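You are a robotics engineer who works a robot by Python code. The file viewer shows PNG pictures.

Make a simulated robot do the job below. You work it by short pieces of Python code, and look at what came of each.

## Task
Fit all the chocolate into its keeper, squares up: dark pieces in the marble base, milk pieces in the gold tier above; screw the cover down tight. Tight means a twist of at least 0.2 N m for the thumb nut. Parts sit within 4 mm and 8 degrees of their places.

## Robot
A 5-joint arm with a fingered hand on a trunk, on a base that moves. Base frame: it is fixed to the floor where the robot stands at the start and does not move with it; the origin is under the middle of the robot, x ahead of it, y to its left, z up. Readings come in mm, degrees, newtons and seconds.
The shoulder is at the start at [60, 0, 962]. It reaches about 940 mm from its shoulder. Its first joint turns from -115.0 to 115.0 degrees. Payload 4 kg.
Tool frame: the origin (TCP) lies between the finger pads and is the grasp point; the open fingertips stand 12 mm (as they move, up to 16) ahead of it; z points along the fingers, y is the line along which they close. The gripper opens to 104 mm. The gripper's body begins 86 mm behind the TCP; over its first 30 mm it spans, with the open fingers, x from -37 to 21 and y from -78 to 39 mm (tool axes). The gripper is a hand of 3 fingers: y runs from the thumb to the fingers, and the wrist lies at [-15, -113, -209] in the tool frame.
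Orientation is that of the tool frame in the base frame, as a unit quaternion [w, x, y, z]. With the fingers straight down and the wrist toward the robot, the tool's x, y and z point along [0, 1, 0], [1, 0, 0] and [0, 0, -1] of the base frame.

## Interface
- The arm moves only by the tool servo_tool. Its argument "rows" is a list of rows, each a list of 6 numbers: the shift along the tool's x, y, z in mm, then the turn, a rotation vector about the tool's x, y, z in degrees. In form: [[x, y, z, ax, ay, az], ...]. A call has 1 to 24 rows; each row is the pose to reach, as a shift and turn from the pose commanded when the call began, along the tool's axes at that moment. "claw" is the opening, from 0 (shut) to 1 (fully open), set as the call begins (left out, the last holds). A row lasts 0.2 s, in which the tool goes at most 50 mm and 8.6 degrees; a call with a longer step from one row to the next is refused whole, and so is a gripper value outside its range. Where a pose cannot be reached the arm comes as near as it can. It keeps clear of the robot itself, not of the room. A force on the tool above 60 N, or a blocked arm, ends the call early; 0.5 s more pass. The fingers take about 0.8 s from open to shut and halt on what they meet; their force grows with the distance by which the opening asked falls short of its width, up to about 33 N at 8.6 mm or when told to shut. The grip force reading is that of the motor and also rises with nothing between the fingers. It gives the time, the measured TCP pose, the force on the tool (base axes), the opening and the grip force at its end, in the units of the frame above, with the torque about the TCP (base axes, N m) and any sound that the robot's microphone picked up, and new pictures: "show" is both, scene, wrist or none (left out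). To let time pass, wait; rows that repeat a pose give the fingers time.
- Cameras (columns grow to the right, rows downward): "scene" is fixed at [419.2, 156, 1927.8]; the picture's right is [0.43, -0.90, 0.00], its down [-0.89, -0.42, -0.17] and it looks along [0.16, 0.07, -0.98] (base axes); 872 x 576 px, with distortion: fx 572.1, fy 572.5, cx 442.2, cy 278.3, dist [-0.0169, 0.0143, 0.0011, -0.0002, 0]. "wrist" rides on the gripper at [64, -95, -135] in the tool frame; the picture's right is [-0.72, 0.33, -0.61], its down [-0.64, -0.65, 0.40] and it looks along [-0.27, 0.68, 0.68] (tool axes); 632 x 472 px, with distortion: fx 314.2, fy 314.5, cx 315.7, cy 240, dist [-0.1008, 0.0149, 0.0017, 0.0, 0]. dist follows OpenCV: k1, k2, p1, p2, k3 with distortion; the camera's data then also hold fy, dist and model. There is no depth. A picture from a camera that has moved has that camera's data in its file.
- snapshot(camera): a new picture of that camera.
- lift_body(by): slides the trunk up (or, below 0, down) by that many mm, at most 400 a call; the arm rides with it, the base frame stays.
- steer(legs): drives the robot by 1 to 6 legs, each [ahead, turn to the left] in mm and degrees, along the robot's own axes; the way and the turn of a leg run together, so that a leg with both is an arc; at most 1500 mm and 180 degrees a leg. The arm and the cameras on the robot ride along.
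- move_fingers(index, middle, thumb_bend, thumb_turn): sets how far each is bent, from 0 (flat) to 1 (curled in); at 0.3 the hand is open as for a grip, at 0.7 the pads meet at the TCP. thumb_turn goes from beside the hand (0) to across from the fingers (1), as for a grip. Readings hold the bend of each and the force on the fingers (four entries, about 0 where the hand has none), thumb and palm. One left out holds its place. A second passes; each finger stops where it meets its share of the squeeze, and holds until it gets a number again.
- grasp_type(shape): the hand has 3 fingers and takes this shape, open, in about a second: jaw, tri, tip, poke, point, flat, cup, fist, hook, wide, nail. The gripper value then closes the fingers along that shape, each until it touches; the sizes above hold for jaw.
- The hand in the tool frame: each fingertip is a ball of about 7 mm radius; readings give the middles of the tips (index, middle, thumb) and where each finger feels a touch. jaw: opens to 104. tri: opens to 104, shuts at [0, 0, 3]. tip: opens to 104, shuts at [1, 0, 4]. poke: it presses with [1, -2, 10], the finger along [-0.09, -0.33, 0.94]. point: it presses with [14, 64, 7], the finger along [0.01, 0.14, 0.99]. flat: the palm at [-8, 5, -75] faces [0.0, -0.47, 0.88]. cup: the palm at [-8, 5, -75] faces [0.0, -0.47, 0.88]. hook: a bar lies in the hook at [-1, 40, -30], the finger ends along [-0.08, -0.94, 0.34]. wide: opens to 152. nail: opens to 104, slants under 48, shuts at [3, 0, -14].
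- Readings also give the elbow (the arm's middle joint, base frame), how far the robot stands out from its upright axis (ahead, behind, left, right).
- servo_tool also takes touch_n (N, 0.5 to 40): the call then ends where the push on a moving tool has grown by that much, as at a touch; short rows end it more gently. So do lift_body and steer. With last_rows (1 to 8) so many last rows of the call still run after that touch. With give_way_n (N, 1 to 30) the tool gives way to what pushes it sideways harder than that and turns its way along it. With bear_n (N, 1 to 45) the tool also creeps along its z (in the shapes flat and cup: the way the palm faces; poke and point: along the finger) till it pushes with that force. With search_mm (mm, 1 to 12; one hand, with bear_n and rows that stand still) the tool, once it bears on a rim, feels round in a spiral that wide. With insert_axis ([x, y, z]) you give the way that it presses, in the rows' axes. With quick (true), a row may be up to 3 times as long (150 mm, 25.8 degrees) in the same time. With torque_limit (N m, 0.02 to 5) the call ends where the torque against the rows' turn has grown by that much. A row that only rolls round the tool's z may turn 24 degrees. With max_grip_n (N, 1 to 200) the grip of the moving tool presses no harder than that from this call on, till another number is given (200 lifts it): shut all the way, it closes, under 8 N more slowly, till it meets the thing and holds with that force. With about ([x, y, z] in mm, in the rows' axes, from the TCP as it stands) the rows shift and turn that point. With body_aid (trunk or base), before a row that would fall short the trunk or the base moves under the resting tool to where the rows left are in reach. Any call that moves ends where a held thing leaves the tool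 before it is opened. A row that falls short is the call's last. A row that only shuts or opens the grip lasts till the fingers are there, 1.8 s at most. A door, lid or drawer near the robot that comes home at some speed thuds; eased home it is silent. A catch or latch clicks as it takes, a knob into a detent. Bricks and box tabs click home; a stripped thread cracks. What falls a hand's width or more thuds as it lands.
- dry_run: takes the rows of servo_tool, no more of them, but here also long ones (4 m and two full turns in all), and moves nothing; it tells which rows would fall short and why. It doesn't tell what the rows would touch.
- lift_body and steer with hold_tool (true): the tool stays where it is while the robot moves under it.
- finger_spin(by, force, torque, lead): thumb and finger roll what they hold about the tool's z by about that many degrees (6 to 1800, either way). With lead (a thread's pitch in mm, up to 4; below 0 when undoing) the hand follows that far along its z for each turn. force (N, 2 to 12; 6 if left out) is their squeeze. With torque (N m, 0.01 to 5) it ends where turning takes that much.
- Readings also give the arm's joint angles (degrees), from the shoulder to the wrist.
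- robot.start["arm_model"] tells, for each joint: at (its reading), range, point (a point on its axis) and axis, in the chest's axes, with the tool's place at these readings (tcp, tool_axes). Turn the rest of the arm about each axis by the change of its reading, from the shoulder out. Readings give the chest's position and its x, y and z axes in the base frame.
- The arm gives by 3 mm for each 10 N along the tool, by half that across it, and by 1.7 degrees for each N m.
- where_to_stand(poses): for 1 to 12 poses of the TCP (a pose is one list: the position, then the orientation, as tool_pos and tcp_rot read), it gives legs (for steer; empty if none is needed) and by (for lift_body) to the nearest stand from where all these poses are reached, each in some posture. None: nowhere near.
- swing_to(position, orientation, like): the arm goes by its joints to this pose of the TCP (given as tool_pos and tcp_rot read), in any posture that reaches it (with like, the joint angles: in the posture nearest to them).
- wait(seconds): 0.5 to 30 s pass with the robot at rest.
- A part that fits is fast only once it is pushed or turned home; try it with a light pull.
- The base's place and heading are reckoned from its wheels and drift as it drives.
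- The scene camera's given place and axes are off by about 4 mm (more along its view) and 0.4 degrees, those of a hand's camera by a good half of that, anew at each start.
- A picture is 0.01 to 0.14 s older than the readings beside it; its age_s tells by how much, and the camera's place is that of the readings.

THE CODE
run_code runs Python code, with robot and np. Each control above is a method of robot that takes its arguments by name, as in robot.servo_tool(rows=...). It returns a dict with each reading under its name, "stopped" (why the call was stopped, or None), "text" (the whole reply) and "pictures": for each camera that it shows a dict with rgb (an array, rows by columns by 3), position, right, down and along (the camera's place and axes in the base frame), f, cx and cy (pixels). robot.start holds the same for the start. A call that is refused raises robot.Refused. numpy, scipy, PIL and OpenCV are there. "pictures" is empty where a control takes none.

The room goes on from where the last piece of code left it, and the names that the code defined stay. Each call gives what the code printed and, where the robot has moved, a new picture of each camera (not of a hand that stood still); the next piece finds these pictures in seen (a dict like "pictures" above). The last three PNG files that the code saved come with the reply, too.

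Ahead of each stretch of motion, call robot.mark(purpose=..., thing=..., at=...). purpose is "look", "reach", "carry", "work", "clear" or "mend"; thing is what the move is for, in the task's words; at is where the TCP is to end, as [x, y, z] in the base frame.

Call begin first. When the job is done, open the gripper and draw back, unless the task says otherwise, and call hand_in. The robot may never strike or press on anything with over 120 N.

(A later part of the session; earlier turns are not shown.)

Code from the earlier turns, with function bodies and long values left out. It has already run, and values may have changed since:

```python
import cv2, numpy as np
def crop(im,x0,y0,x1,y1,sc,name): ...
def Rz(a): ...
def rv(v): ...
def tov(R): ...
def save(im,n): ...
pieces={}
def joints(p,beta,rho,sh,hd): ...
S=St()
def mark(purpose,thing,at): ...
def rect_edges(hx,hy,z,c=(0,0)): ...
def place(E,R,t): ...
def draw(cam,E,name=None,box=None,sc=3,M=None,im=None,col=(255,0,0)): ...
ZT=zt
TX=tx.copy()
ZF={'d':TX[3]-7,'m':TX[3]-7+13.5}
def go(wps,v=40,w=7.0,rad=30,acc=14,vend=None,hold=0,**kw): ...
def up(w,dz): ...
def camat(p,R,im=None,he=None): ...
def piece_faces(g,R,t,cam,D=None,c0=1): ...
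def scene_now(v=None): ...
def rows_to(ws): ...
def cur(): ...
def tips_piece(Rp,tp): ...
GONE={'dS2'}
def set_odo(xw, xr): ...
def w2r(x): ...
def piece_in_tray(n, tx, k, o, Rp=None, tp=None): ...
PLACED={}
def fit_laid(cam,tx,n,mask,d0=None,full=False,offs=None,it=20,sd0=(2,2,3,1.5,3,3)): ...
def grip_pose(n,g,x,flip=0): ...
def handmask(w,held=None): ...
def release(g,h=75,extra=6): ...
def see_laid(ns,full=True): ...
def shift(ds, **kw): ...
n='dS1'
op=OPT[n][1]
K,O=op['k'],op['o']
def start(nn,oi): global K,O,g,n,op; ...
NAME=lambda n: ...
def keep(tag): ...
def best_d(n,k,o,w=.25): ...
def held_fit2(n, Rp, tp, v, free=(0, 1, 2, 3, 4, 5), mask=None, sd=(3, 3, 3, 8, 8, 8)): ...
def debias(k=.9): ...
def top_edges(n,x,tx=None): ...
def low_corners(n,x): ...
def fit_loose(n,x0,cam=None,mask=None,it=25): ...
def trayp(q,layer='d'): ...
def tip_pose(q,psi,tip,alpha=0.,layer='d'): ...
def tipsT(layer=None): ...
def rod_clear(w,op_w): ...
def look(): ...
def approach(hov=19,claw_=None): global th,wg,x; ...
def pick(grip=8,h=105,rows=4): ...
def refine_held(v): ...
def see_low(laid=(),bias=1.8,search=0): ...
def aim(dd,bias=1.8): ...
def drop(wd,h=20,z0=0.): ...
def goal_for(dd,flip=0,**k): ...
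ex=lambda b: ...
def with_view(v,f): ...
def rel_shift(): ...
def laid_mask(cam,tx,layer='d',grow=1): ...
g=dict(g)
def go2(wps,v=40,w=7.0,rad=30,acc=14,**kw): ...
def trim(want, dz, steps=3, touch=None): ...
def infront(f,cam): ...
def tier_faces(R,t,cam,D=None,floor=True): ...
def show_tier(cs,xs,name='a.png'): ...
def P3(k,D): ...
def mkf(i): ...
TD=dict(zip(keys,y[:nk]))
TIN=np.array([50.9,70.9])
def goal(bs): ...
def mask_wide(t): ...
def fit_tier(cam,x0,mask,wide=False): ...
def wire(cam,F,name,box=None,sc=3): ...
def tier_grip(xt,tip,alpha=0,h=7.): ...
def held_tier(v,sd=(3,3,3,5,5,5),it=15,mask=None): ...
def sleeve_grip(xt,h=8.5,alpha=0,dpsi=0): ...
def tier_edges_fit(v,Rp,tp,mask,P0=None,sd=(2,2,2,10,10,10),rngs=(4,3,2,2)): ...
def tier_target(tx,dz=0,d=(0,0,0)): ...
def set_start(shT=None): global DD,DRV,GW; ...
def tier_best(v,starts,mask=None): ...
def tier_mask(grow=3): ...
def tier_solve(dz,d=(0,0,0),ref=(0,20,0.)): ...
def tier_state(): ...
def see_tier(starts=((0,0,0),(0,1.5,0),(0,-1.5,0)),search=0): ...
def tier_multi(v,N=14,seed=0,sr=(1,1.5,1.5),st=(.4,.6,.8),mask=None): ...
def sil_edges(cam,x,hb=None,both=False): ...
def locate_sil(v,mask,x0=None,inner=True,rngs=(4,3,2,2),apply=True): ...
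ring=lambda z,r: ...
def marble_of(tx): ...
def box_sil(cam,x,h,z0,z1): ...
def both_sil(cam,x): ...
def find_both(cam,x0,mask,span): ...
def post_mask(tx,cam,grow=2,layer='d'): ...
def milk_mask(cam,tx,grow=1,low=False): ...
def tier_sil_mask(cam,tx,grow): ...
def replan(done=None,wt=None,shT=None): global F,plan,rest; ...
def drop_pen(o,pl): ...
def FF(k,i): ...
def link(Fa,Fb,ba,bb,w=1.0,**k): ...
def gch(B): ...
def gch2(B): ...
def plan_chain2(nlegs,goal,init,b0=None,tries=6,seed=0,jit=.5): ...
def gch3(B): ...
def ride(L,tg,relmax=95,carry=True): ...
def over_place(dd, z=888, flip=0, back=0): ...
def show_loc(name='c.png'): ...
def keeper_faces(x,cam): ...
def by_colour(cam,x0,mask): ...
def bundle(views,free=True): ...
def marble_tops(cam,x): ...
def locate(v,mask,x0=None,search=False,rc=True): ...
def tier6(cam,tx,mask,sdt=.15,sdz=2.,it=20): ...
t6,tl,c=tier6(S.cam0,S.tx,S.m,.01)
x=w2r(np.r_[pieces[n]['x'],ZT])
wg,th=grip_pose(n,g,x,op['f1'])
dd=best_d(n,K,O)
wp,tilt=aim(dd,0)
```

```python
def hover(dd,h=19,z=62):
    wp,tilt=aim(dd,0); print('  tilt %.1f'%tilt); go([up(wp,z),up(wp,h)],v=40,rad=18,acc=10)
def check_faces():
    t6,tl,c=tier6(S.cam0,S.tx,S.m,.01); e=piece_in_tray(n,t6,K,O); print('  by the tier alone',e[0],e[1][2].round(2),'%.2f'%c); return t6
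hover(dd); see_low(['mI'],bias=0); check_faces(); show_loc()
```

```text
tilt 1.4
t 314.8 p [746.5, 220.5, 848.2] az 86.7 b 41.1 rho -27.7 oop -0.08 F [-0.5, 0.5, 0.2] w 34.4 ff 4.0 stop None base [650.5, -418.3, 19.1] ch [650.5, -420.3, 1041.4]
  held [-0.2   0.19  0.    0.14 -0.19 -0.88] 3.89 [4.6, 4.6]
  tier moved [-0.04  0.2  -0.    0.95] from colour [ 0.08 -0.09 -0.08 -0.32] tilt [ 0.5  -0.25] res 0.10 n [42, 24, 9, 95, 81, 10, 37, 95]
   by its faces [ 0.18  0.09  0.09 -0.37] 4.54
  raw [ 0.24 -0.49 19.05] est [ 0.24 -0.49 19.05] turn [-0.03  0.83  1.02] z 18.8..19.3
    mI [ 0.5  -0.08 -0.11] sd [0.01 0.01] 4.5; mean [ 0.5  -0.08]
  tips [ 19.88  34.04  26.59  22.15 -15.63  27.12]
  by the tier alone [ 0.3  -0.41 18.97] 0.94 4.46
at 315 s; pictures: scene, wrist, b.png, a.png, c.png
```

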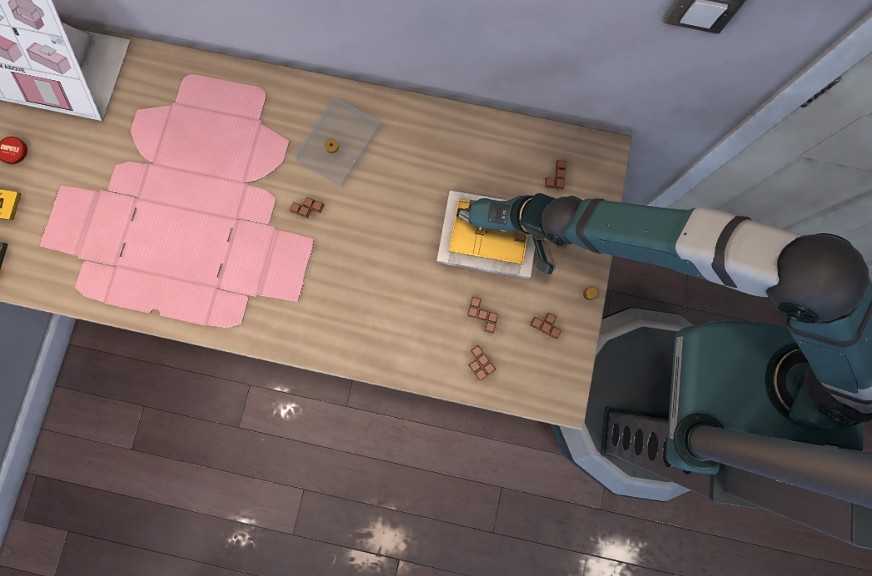

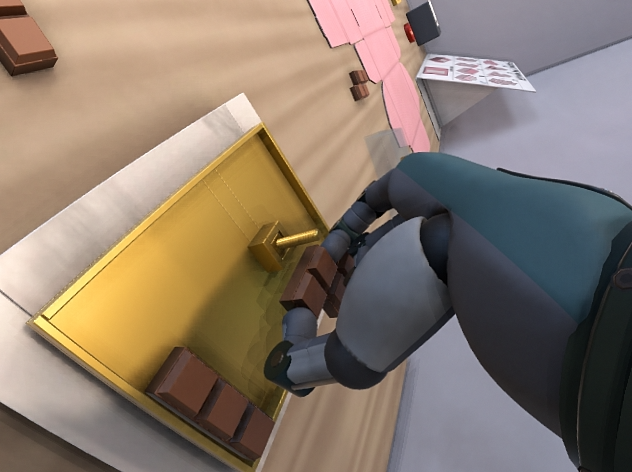

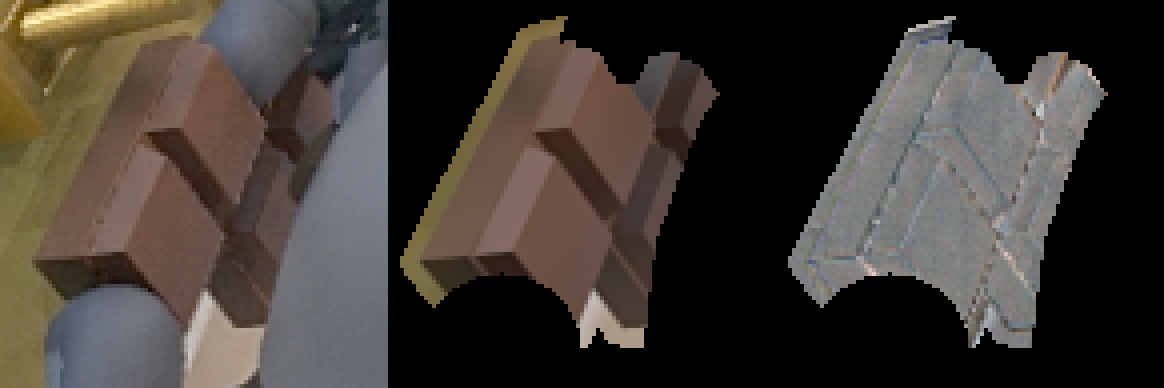

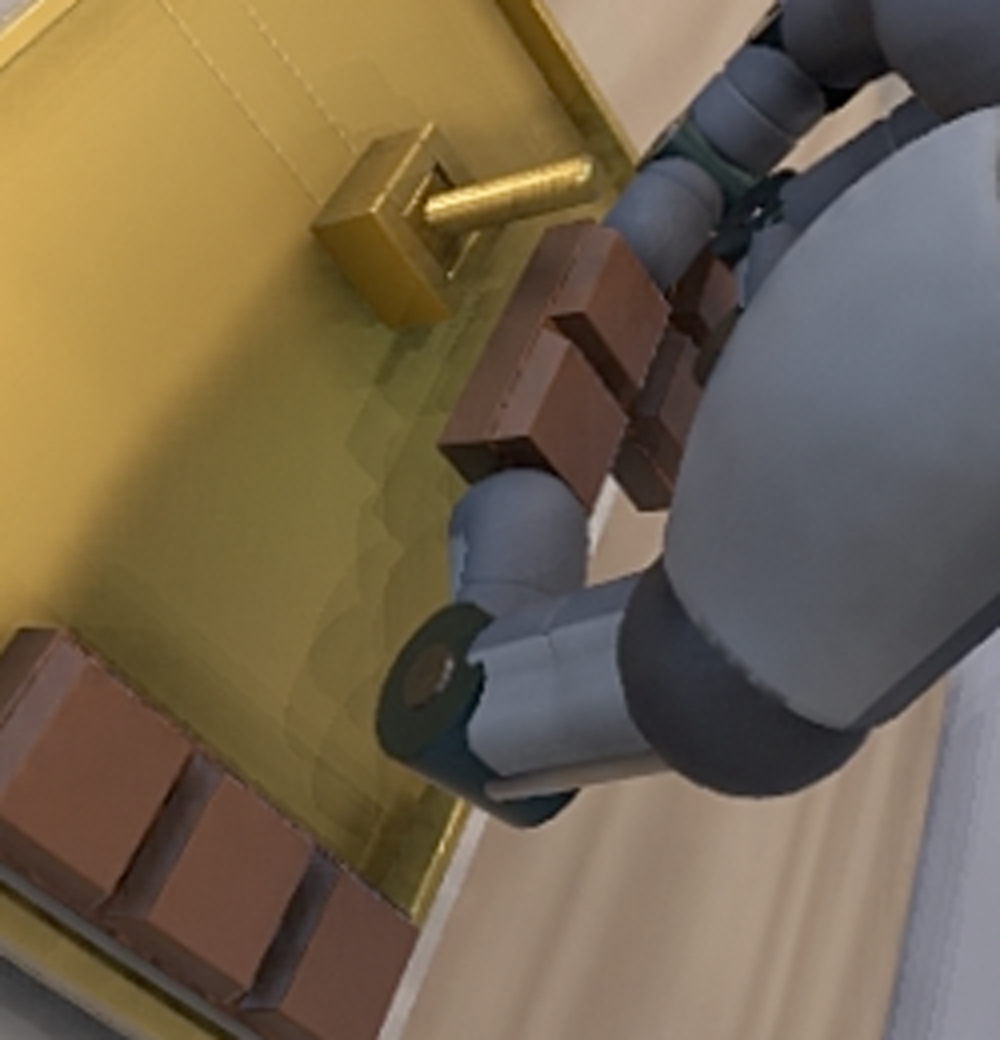

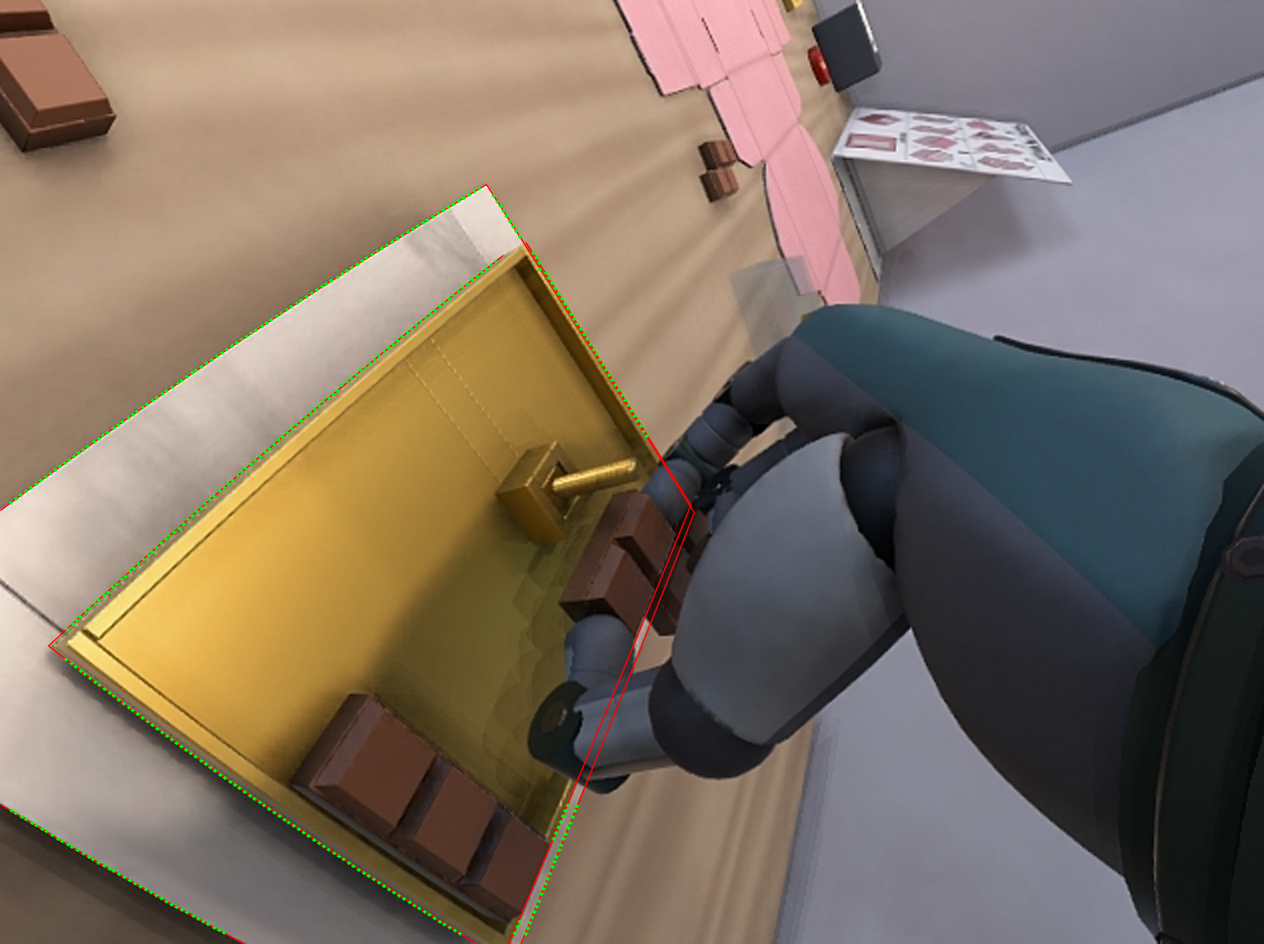

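```python
trim(np.array([.15,0,0]),-10.3,steps=4,touch=1.5); see_low(['mI'],bias=0); check_faces()
```

```text
trimmed [ -0.49   0.48 -10.35   0.28   1.34] tilt 1.7 [0.2, -0.8, -0.7] [4.7, 4.6]  t 315.9
  held [ 0.15 -0.02  0.   -0.2  -1.07  0.2 ] 4.38 [4.7, 4.6]
  tier moved [ 0.98  0.48 -0.03 -0.93] from colour [ 0.12 -0.02 -0.06 -0.95] tilt [0.45 0.44] res 0.08 n [38, 0, 10, 99, 80, 3, 34, 99]
   by its faces [ 0.1   0.07  0.08 -0.17] 4.85
  raw [ 0.99 -0.45  8.52] est [ 0.99 -0.45  8.52] turn [ 0.98  0.52 -0.17] z 8.0..9.0
    mI [ 0.82  0.04 -0.05] sd [0.01 0.  ] 4.7; mean [0.82 0.04]
  tips [ 20.95  34.1   16.22  22.31 -15.61  16.08]
  by the tier alone [ 0.93 -0.26  8.02] -0.17 4.79
at 316 s; pictures: scene, wrist, b.png, a.png
```

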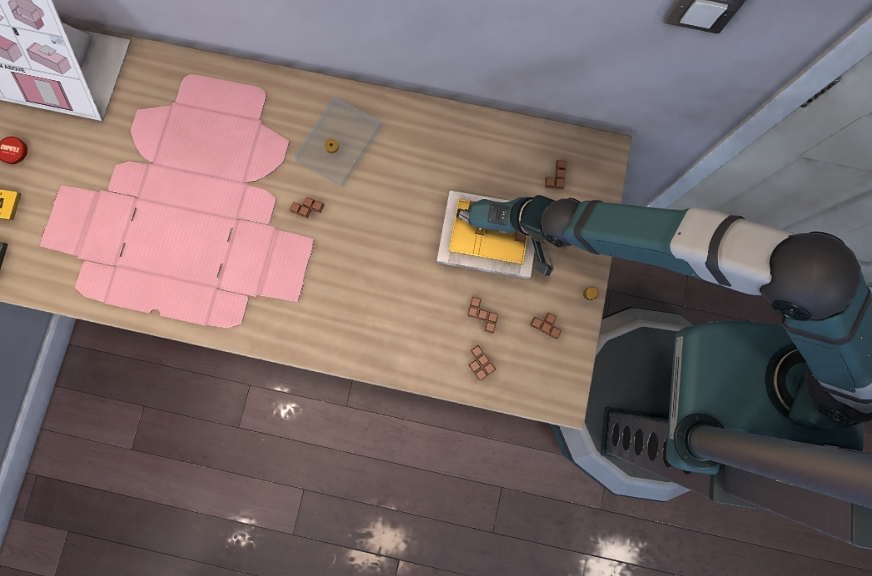

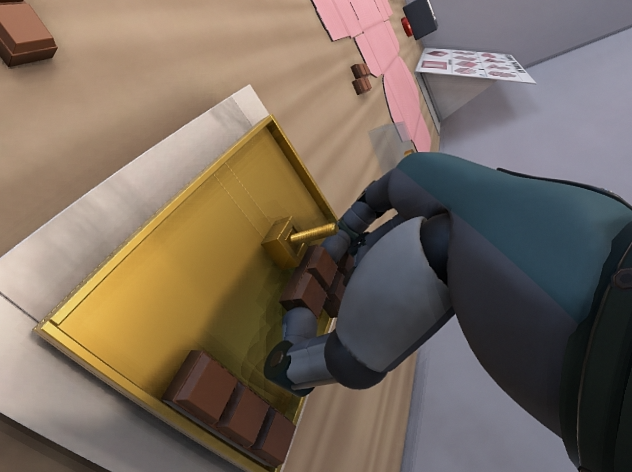

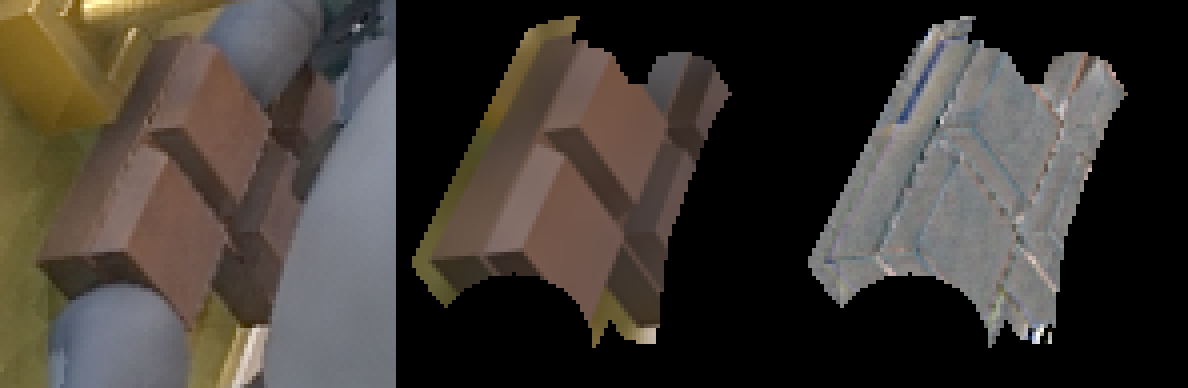

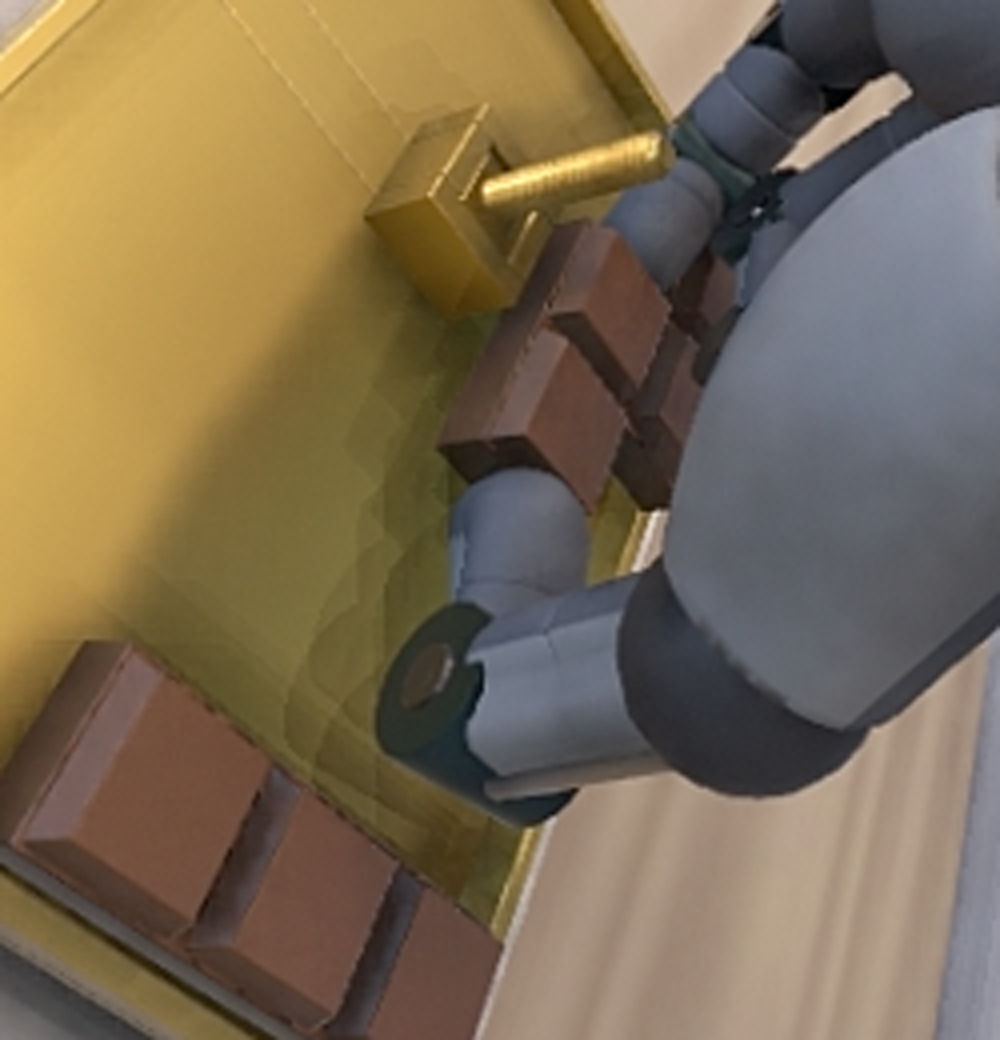

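```python
shift([(-.5,.2,-.6),(-.6,.2,-2.2),(-.6,.2,-4.4),(-.6,.2,-6.2),(-.6,.2,-7.4),(-.6,.2,-8.2),(-.6,.2,-9)],touch_n=1.5); print(S.r.get('touch')); see_low(['mI'],bias=0); check_faces()
```

```text
shifted [0.1, -0.7, 0.2] [5.0, 5.0] stopped in row 7: the force on t 317.8
[[1.1, 19.6, -12.9], None, [0.0, -19.6, -12.2]]
  held [-0.16  0.39 -0.01  0.5  -0.31 -0.14] 4.36 [5.0, 5.0]
  tier moved [-1.24 -1.47  0.16 -0.76] from colour [-0.06 -0.13 -0.17 -2.33] tilt [-0.02  1.2 ] res 0.07 n [32, 0, 10, 103, 76, 10, 32, 101]
   by its faces [-0.22  0.1   0.1  -0.09] 4.75
  raw [-0.25  1.06  2.17] est [-0.25  1.06  2.17] turn [ 0.32  0.22 -0.15] z 2.0..2.3
    mI [0.76 0.17 0.07] sd [0.01 0.01] 4.7; mean [0.76 0.17]
  tips [ 19.48  35.53   9.53  20.88 -14.18   9.51]
  by the tier alone [-0.42  1.19  1.35] -0.13 4.72
at 318 s; pictures: scene, wrist, b.png, a.png
```

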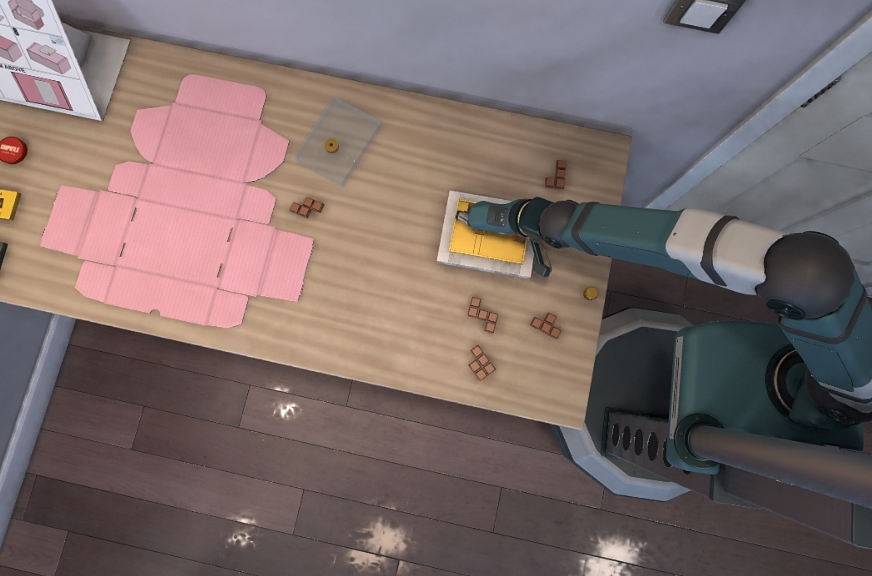

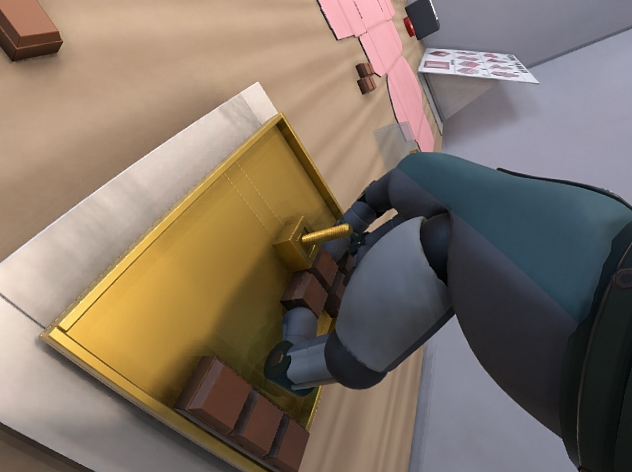

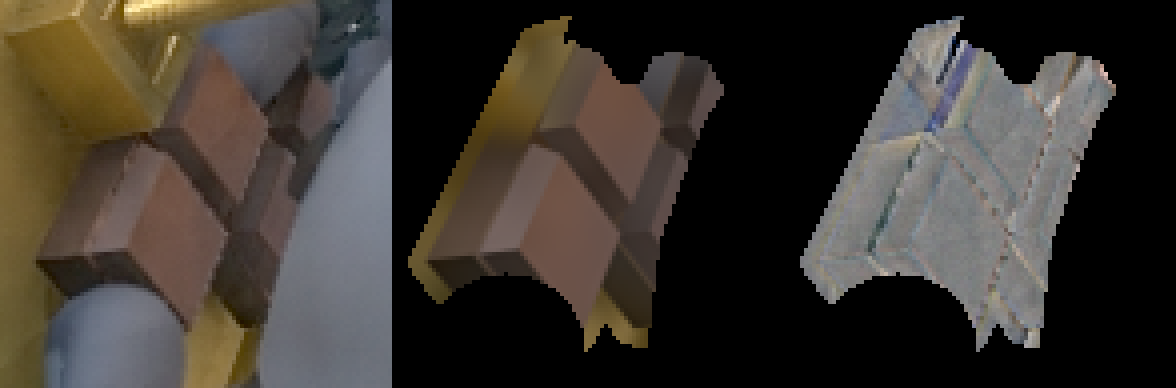

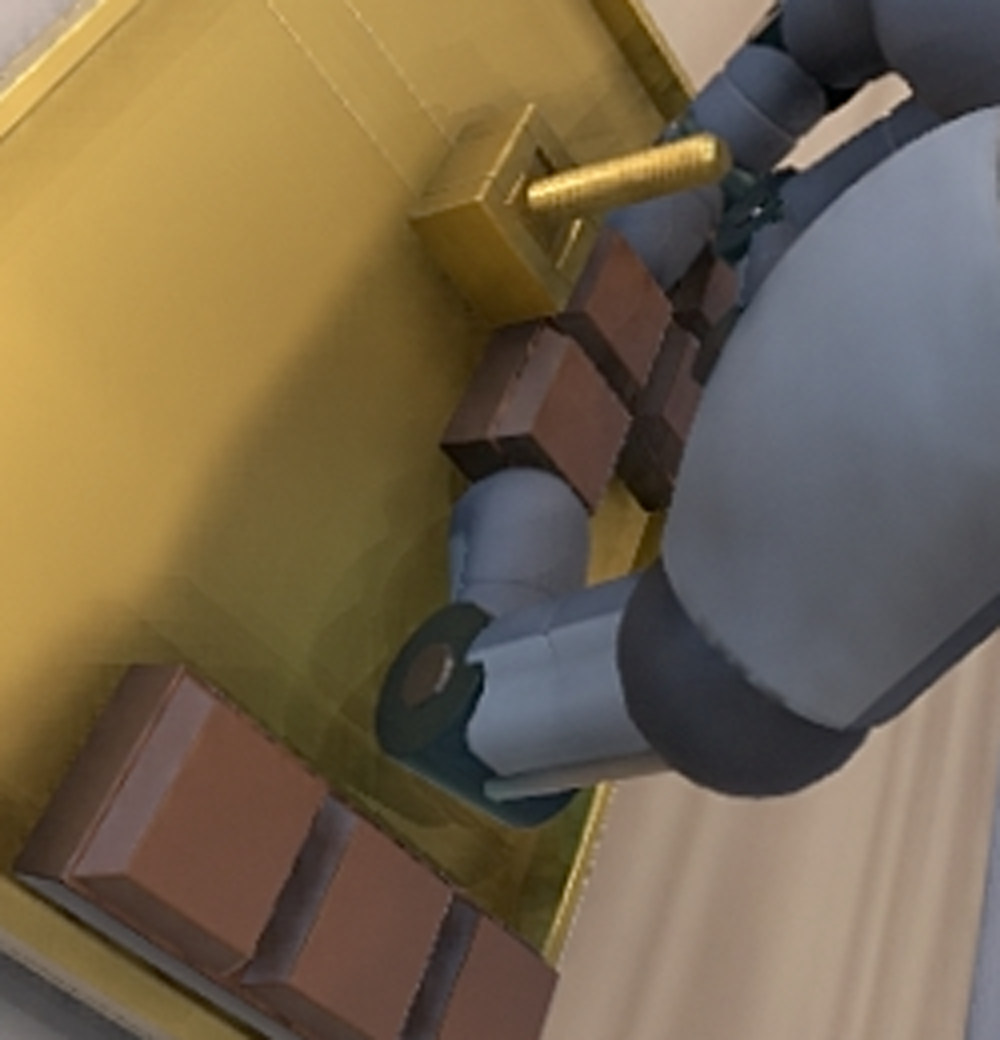

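```python
t6,tl,c=tier6(S.cam0,S.tx,S.m,.01); cam=S.cam0; box=(255,205,345,335)
o=wire(cam,[f for f in tier_faces(Rz(t6[2]),np.r_[t6[:2],t6[3]+5.3],cam,floor=False)],None,box,9)
F_=piece_faces(pieces[n]['g'],S.R@S.Rp,S.p+S.R@S.tp,cam); draw(cam,[(f[i],f[(i+1)%len(f)]) for f,k in F_ if k==6 for i in range(len(f))],'a.png',box,9,im=o,col=(0,255,0)); crop(S.v.im,*box,9,'b.png')
```

```text
at 318 s; pictures: a.png, b.png
```

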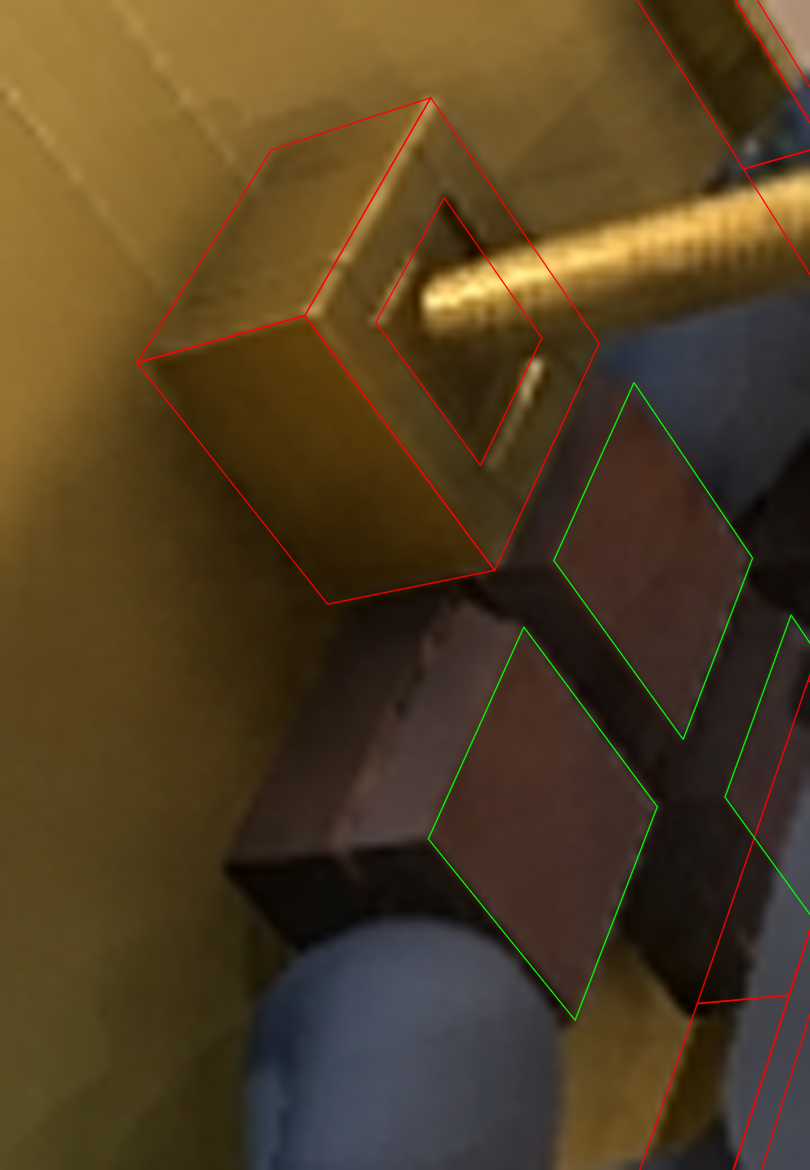

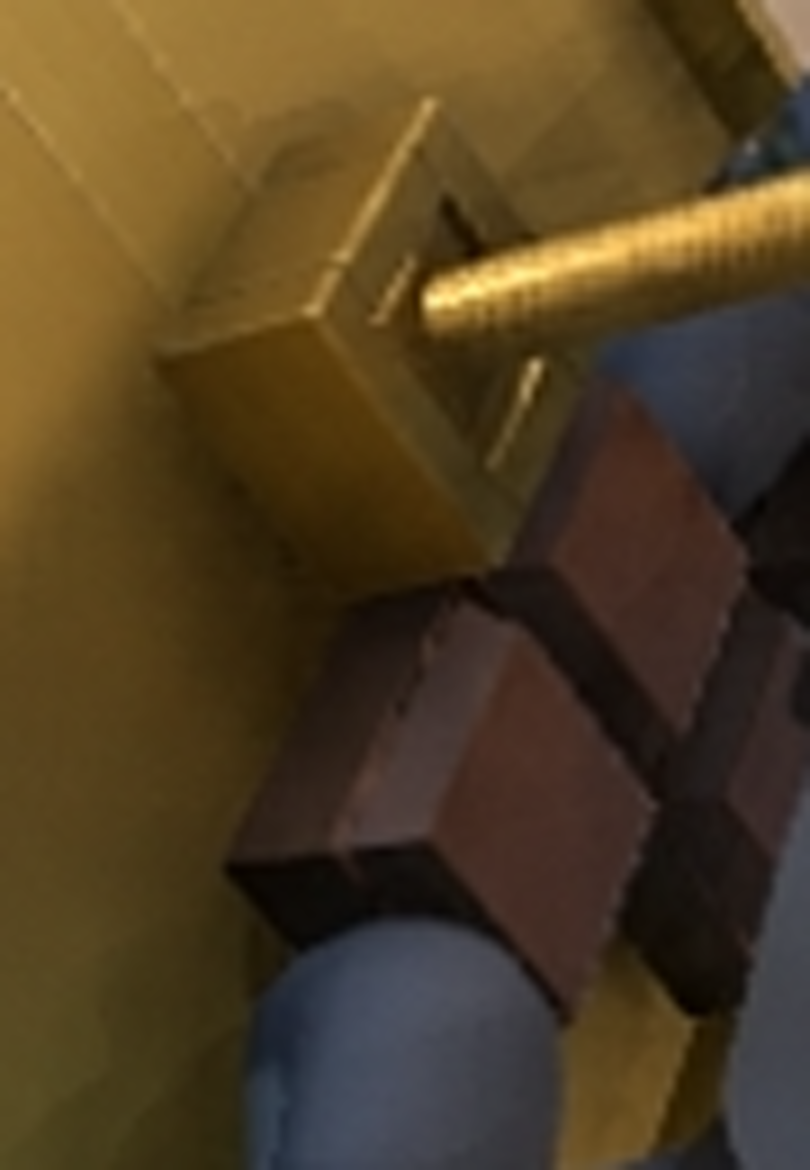

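```python
TD['f']=4.; ZF['m']=ZF['m']+1.; RIMH=6.; PLACED['mI']=(*PLACED['mI'][:2],np.array([.3,.4,.5]))
locate_e=locate
def locate(v,mask,x0=None,search=False):
    cam=camat(S.p,S.R,v.im); x0=w2r(TX[:4]) if x0 is None else x0[:4]
    if search: x0=find_both(cam,x0,mask,search)
    xc=by_colour(cam,x0,mask); tx,tl,c=tier6(cam,np.r_[xc,TX[4:]],mask,.01,it=14); S.cam0=cam; S.M=[]
    Em,Et=both_sil(cam,tx); S.E=place(Em+Et+rect_edges(9.45,9.45,20.3,(0,20))+rect_edges(TIN[0],TIN[1],15.3),Rz(tx[2]),np.r_[tx[:2],tx[3]])
    print('  tier moved',tx[:4]-w2r(TX[:4]),'from colour',tx[:4]-xc,'res %.2f'%c); set_odo(TX,tx); S.tx=tx; return tx,cam
shift([(.2,-.6,.2),(.3,-1.0,.1)])
mark('clear',NAME(n),up(cur(),62)); release(g,h=62); PLACED[n]=(K,O,np.array([0,.2,0])); GONE.add(n); see_laid([n,'mI'])
```

```text
shifted [-0.1, 0.9, 1.3] [4.9, 4.7]  t 318.7
t 321.1 p [746.0, 220.5, 891.8] az 86.6 b 41.5 rho -26.3 oop -0.02 F [-0.6, 0.7, -0.7] w 44.7 ff 0.1 stop None base [650.5, -418.3, 19.1] ch [650.5, -420.3, 1041.4]
  tier moved [-0.2   1.09 -0.24  0.85] from colour [-0.03 -0.42 -0.09  0.48] res 4.97
  mS2 flat [ 0.57 -0.5  -0.15] 3.74 free [ 0.07 -1.13 -0.25  0.85 -0.31 -0.2 ] 3.58 sd [0.01 0.01 0.03]
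  mI flat [0.09 0.57 0.47] 4.45 free [-0.14 -1.01 -0.48  0.81 -5.67 -0.55] 4.97 sd [0.   0.01 0.02]
at 321 s; pictures: scene, wrist, b.png, a.png
```

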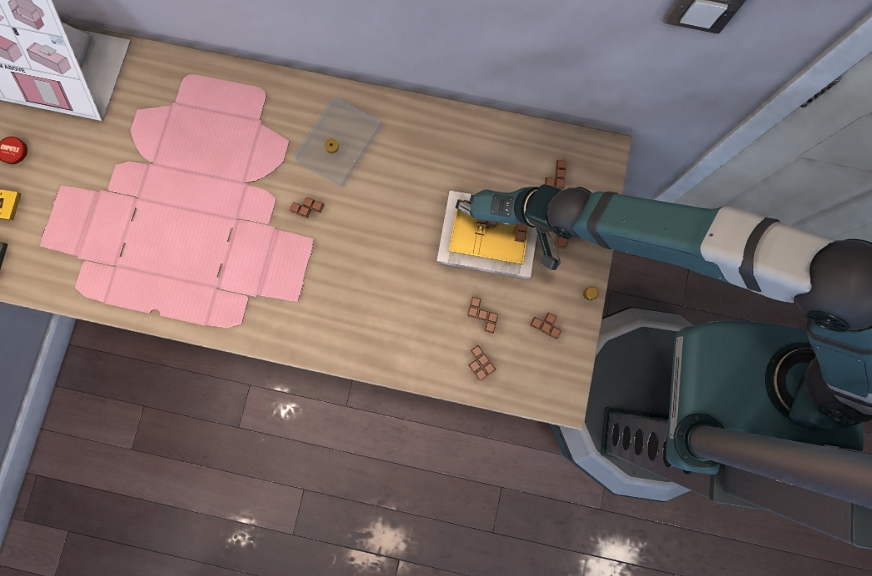

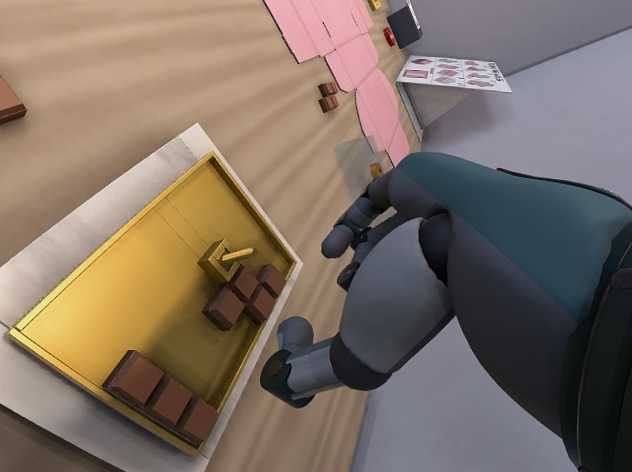

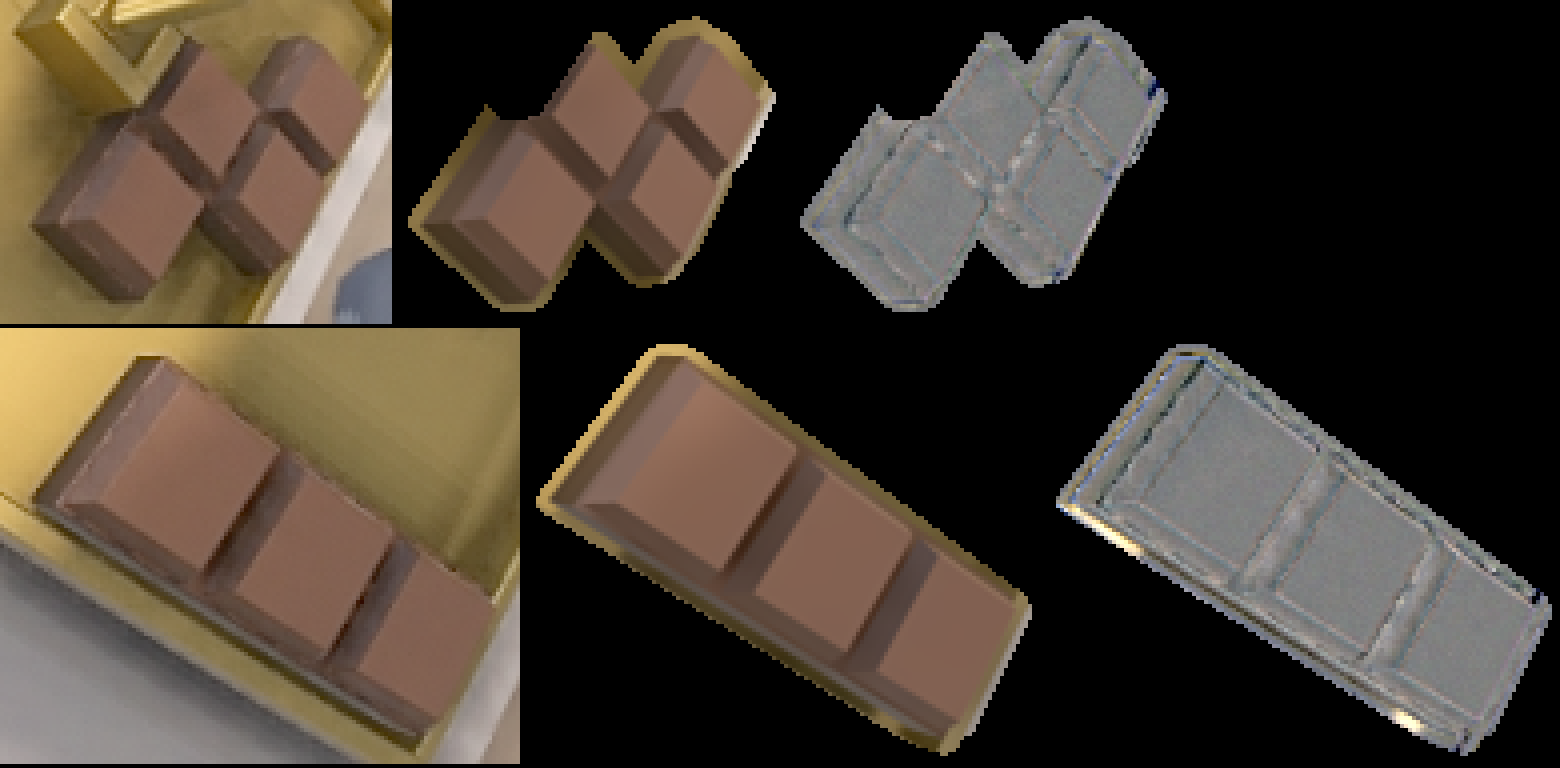

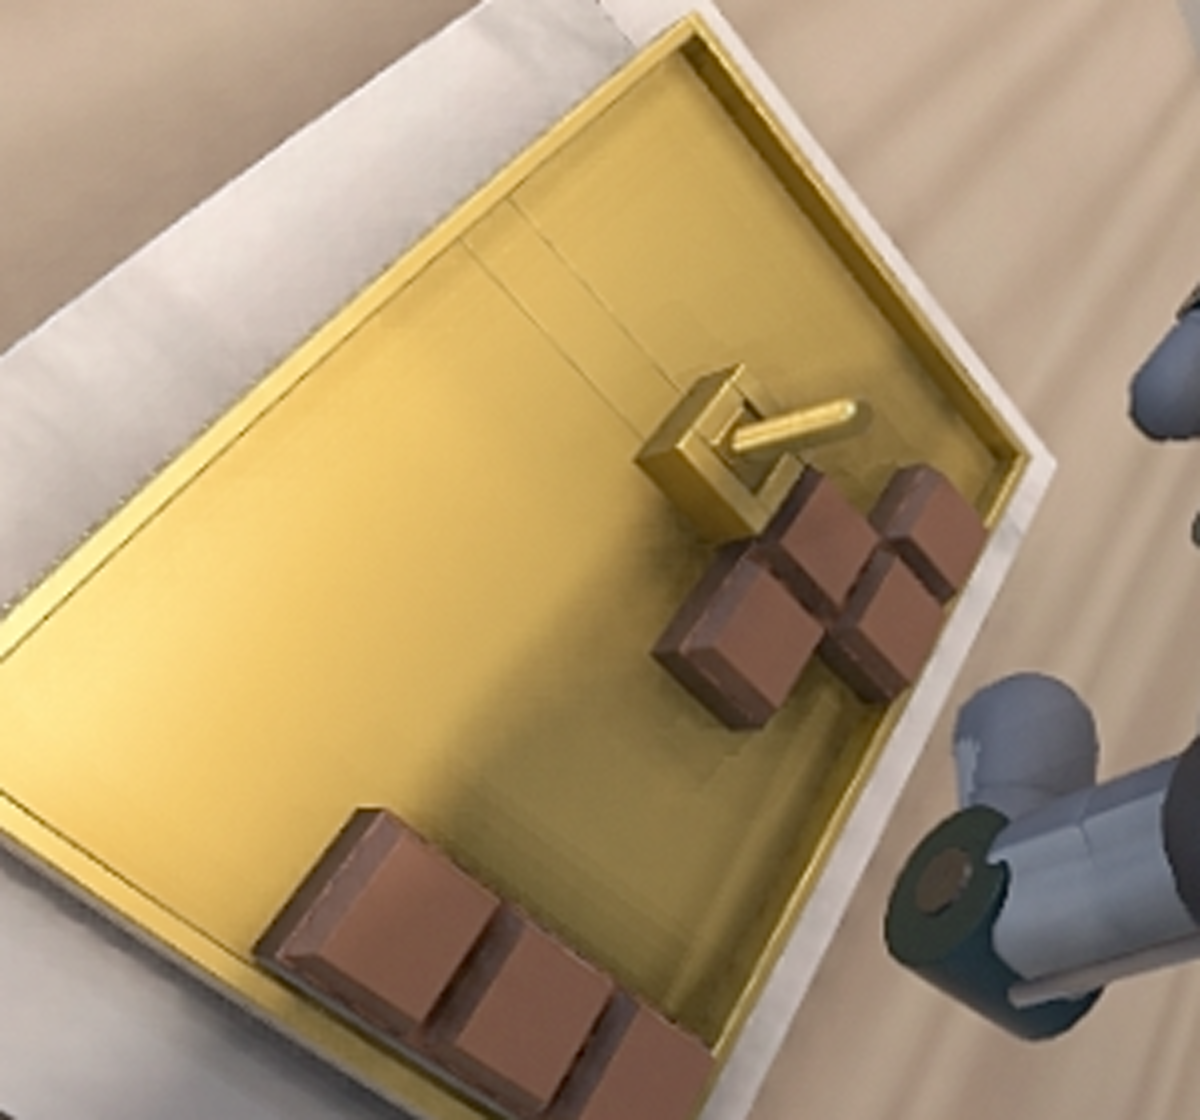

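```python
start('mZ2',1); x=w2r(np.r_[pieces[n]['x'],ZT]); wg,th=grip_pose(n,g,x,op['f1']); print(th,joints(wg[:3],wg[3],wg[4],S.sh,S.hd)); print(robot.dry_run(rows=rows_to([up(wg,90),up(wg,19),up(wg,-3)]))['text'][:100])
approach(); pick(11,h=96); refine_held(S.vheld)
```

```text
mZ2 {'c': array([-39., -40.]), 'dir': 90, 'w': 19.0, 'off': np.float64(19.0), 'kind': 'face'} 0 [0 2]
1.3987523755756623 [-84.76  35.11 117.26  -9.9    2.3 ]
every row is in reach
fingertips at the last pose, as now bent (base frame): [[554.0, 147.0, 804.0],
t 323.6 p [561.7, 119.3, 812.1] az 103.9 b 37.2 rho 2.3 oop -0.00 F [-0.1, -0.3, 0.2] w 30.4 ff 0.0 stop None base [650.5, -418.3, 19.1] ch [650.5, -420.3, 1041.4]
  seen mZ2 [ 0.61 -0.64  0.25  2.45] res 3.2 tips [-39.03 -15.91  23.22 -40.02 -62.41  26.32]
[  0.08  -1.41 -16.75   0.35  -0.35] 1.1718175808665867
  touch at -3.8 [0.2, 0.3, 1.0] [0.6, 0.0, 0.0, 0.0, 0.7, 0.1] [[5.7, 19.4, -5.9], None, [0.0, -24.6, -6.8]] stopped in row 11: the force o
  closed 328.0 14.3 10.5 [12.4, 0.0, 0.0, 0.0, 13.8, 0.0] [[1.1, 9.6, -9.6], None, [2.8, -11.6, -13.6]] [0.29, 0.03, 2.48] None
  moved [ 0.38 -3.66 -2.04 -2.18] tips [-41.62 -23.87   5.75 -39.54 -54.44   6.19]
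t 330.0 p [560.7, 117.5, 887.3] az 104.0 b 37.7 rho 2.5 oop 0.05 F [0.3, -0.5, -1.1] w 13.8 ff 11.3 stop None base [650.5, -418.3, 19.1] ch [650.5, -420.2, 1041.4]
  held shift [-0.37  1.25  0.98  2.69  1.82 -2.04] res 4.4 tips [-41.46 -25.08   7.24 -40.53 -55.69   6.3 ] [11.2, 11.5] [[1.4, 8.9, -11.3], None, [3.3, -10.3, -12.5]]
  refine [-0.03  0.03 -0.06 -0.13 -0.46  0.15] 4.49
  refine [ 0.    0.01 -0.14  0.07 -0.01  0.16] 4.41
at 330 s; pictures: scene, wrist, b.png
```

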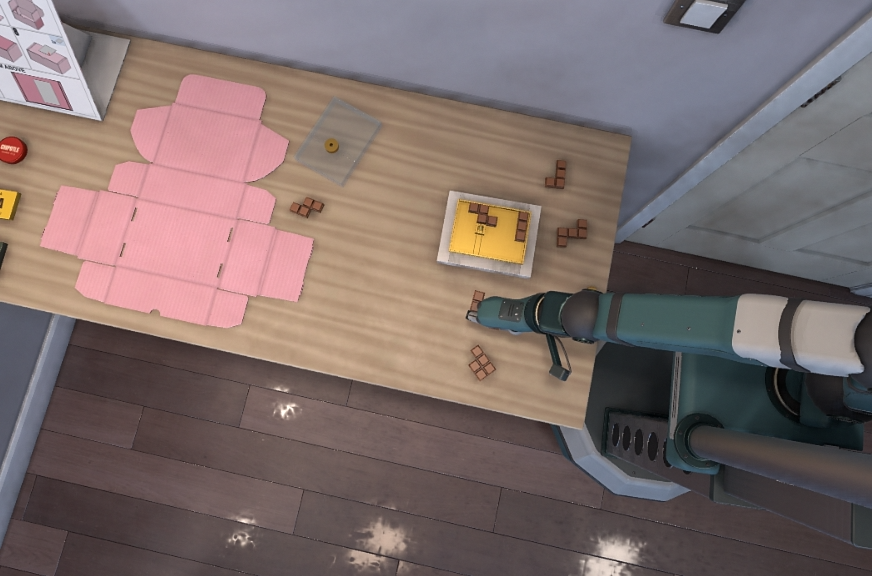

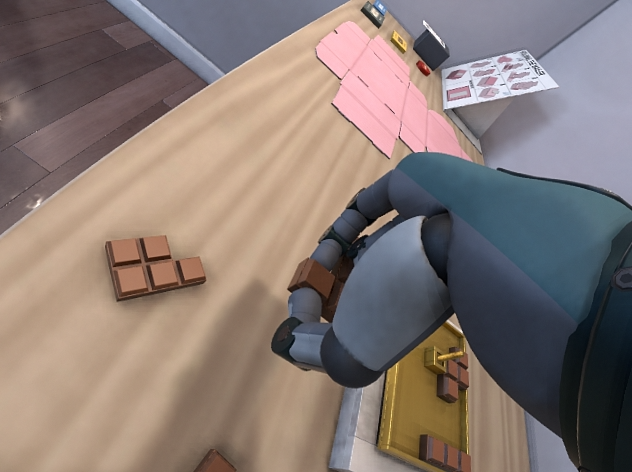

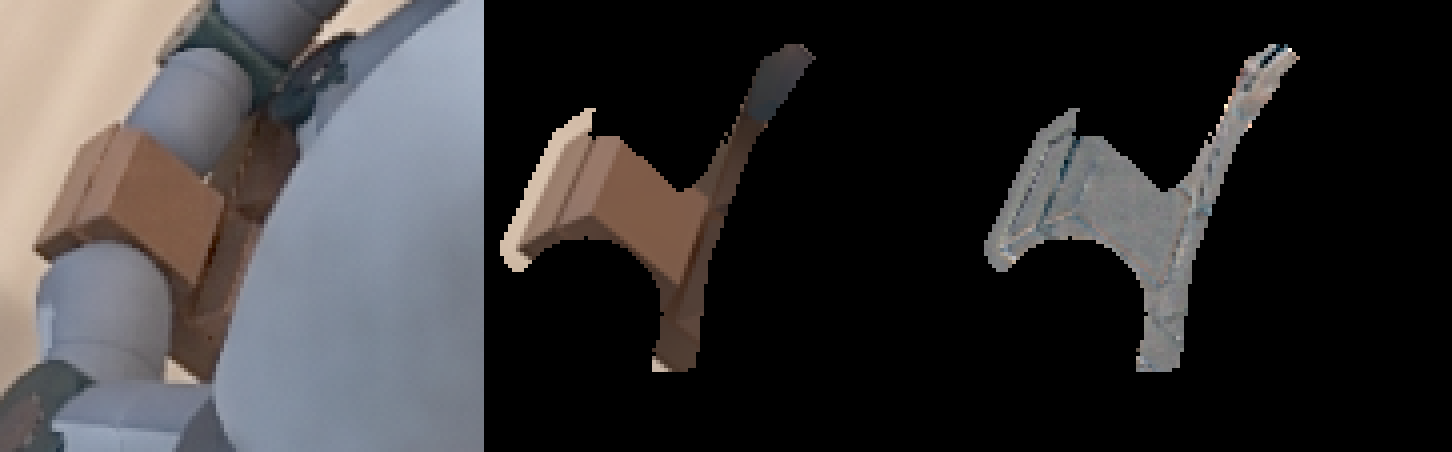

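```python
def colour_hand(v,grow=1):
    I=cv2.GaussianBlur(v.im.astype(np.float32),(0,0),.6); grey=(I[...,0]-I[...,2])/(I[...,0]+12)<.1
    geo=cv2.dilate((~handmask(v.rd['fingertips'])).astype(np.uint8),np.ones((5,5),np.uint8))>0
    h=cv2.morphologyEx((grey&geo).astype(np.uint8),cv2.MORPH_CLOSE,np.ones((3,3),np.uint8))
    return ~(cv2.dilate(h,cv2.getStructuringElement(cv2.MORPH_ELLIPSE,(2*grow+1,)*2))>0)
v=S.vheld; mk_=colour_hand(v); R_,t_=S.Rp.copy(),S.tp.copy()
for s_ in ((0,0,0),(1.5,0,1.5),(-1.5,0,-1.5),(0,2,0),(0,-2,0)):
    Q=rv(s_); P0=np.array([1.5,0,-14.3]); Rq,tq=Q@R_,Q@(t_-P0)+P0
    for i in range(2): a=held_fit2(n,Rq,tq,v,mask=mk_); Rq,tq=a[:2]
    print(s_,tov(Rq@R_.T),(Rq@[0,0,0]+tq)-t_,'%.2f'%a[4],tips_piece(Rq,tq)[[0,2]].ravel())
save(S.T.pic(S.fx,5),'b.png'); print(pieces[n]['g'])
c=scene_now(); Q=Rz(-S.Ra); Rw=Q@S.R@Rq; tw=Q@(S.p+S.R@tq-np.r_[S.ta,S.za]); p=c.proj(tw).astype(int)
F_=piece_faces(pieces[n]['g'],Rw,tw,c); draw(c,[(f[i],f[(i+1)%len(f)]) for f,k in F_ if k==6 for i in range(len(f))],'a.png',(p[0]-35,p[1]-20,p[0]+45,p[1]+50),12)
```

```text
(0, 0, 0) [-0.06 -0.03 -0.1 ] [ 0.19 -0.17 -0.38] 4.20 [-41.37 -24.71   6.76 -40.31 -55.32   5.87]
(1.5, 0, 1.5) [-0.27  0.02 -0.13] [ 0.16 -0.01 -0.32] 4.24 [-41.41 -24.83   6.87 -40.37 -55.44   6.1 ]
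(-1.5, 0, -1.5) [-0.45  0.2  -0.09] [ 0.09  0.14 -0.17] 4.23 [-41.49 -24.98   6.95 -40.43 -55.6    6.28]
(0, 2, 0) [-0.01 -0.22 -0.04] [ 0.12 -0.21 -0.44] 4.25 [-41.39 -24.72   6.81 -40.3  -55.32   5.89]
(0, -2, 0) [-0.24  0.1  -0.1 ] [ 0.14  0.03 -0.21] 4.24 [-41.43 -24.9    6.9  -40.38 -55.51   6.11]
[[ 0  0]
 [-1  0]
 [-1 -1]
 [-1 -2]
 [-2 -2]]
at 330 s; pictures: b.png, a.png
```

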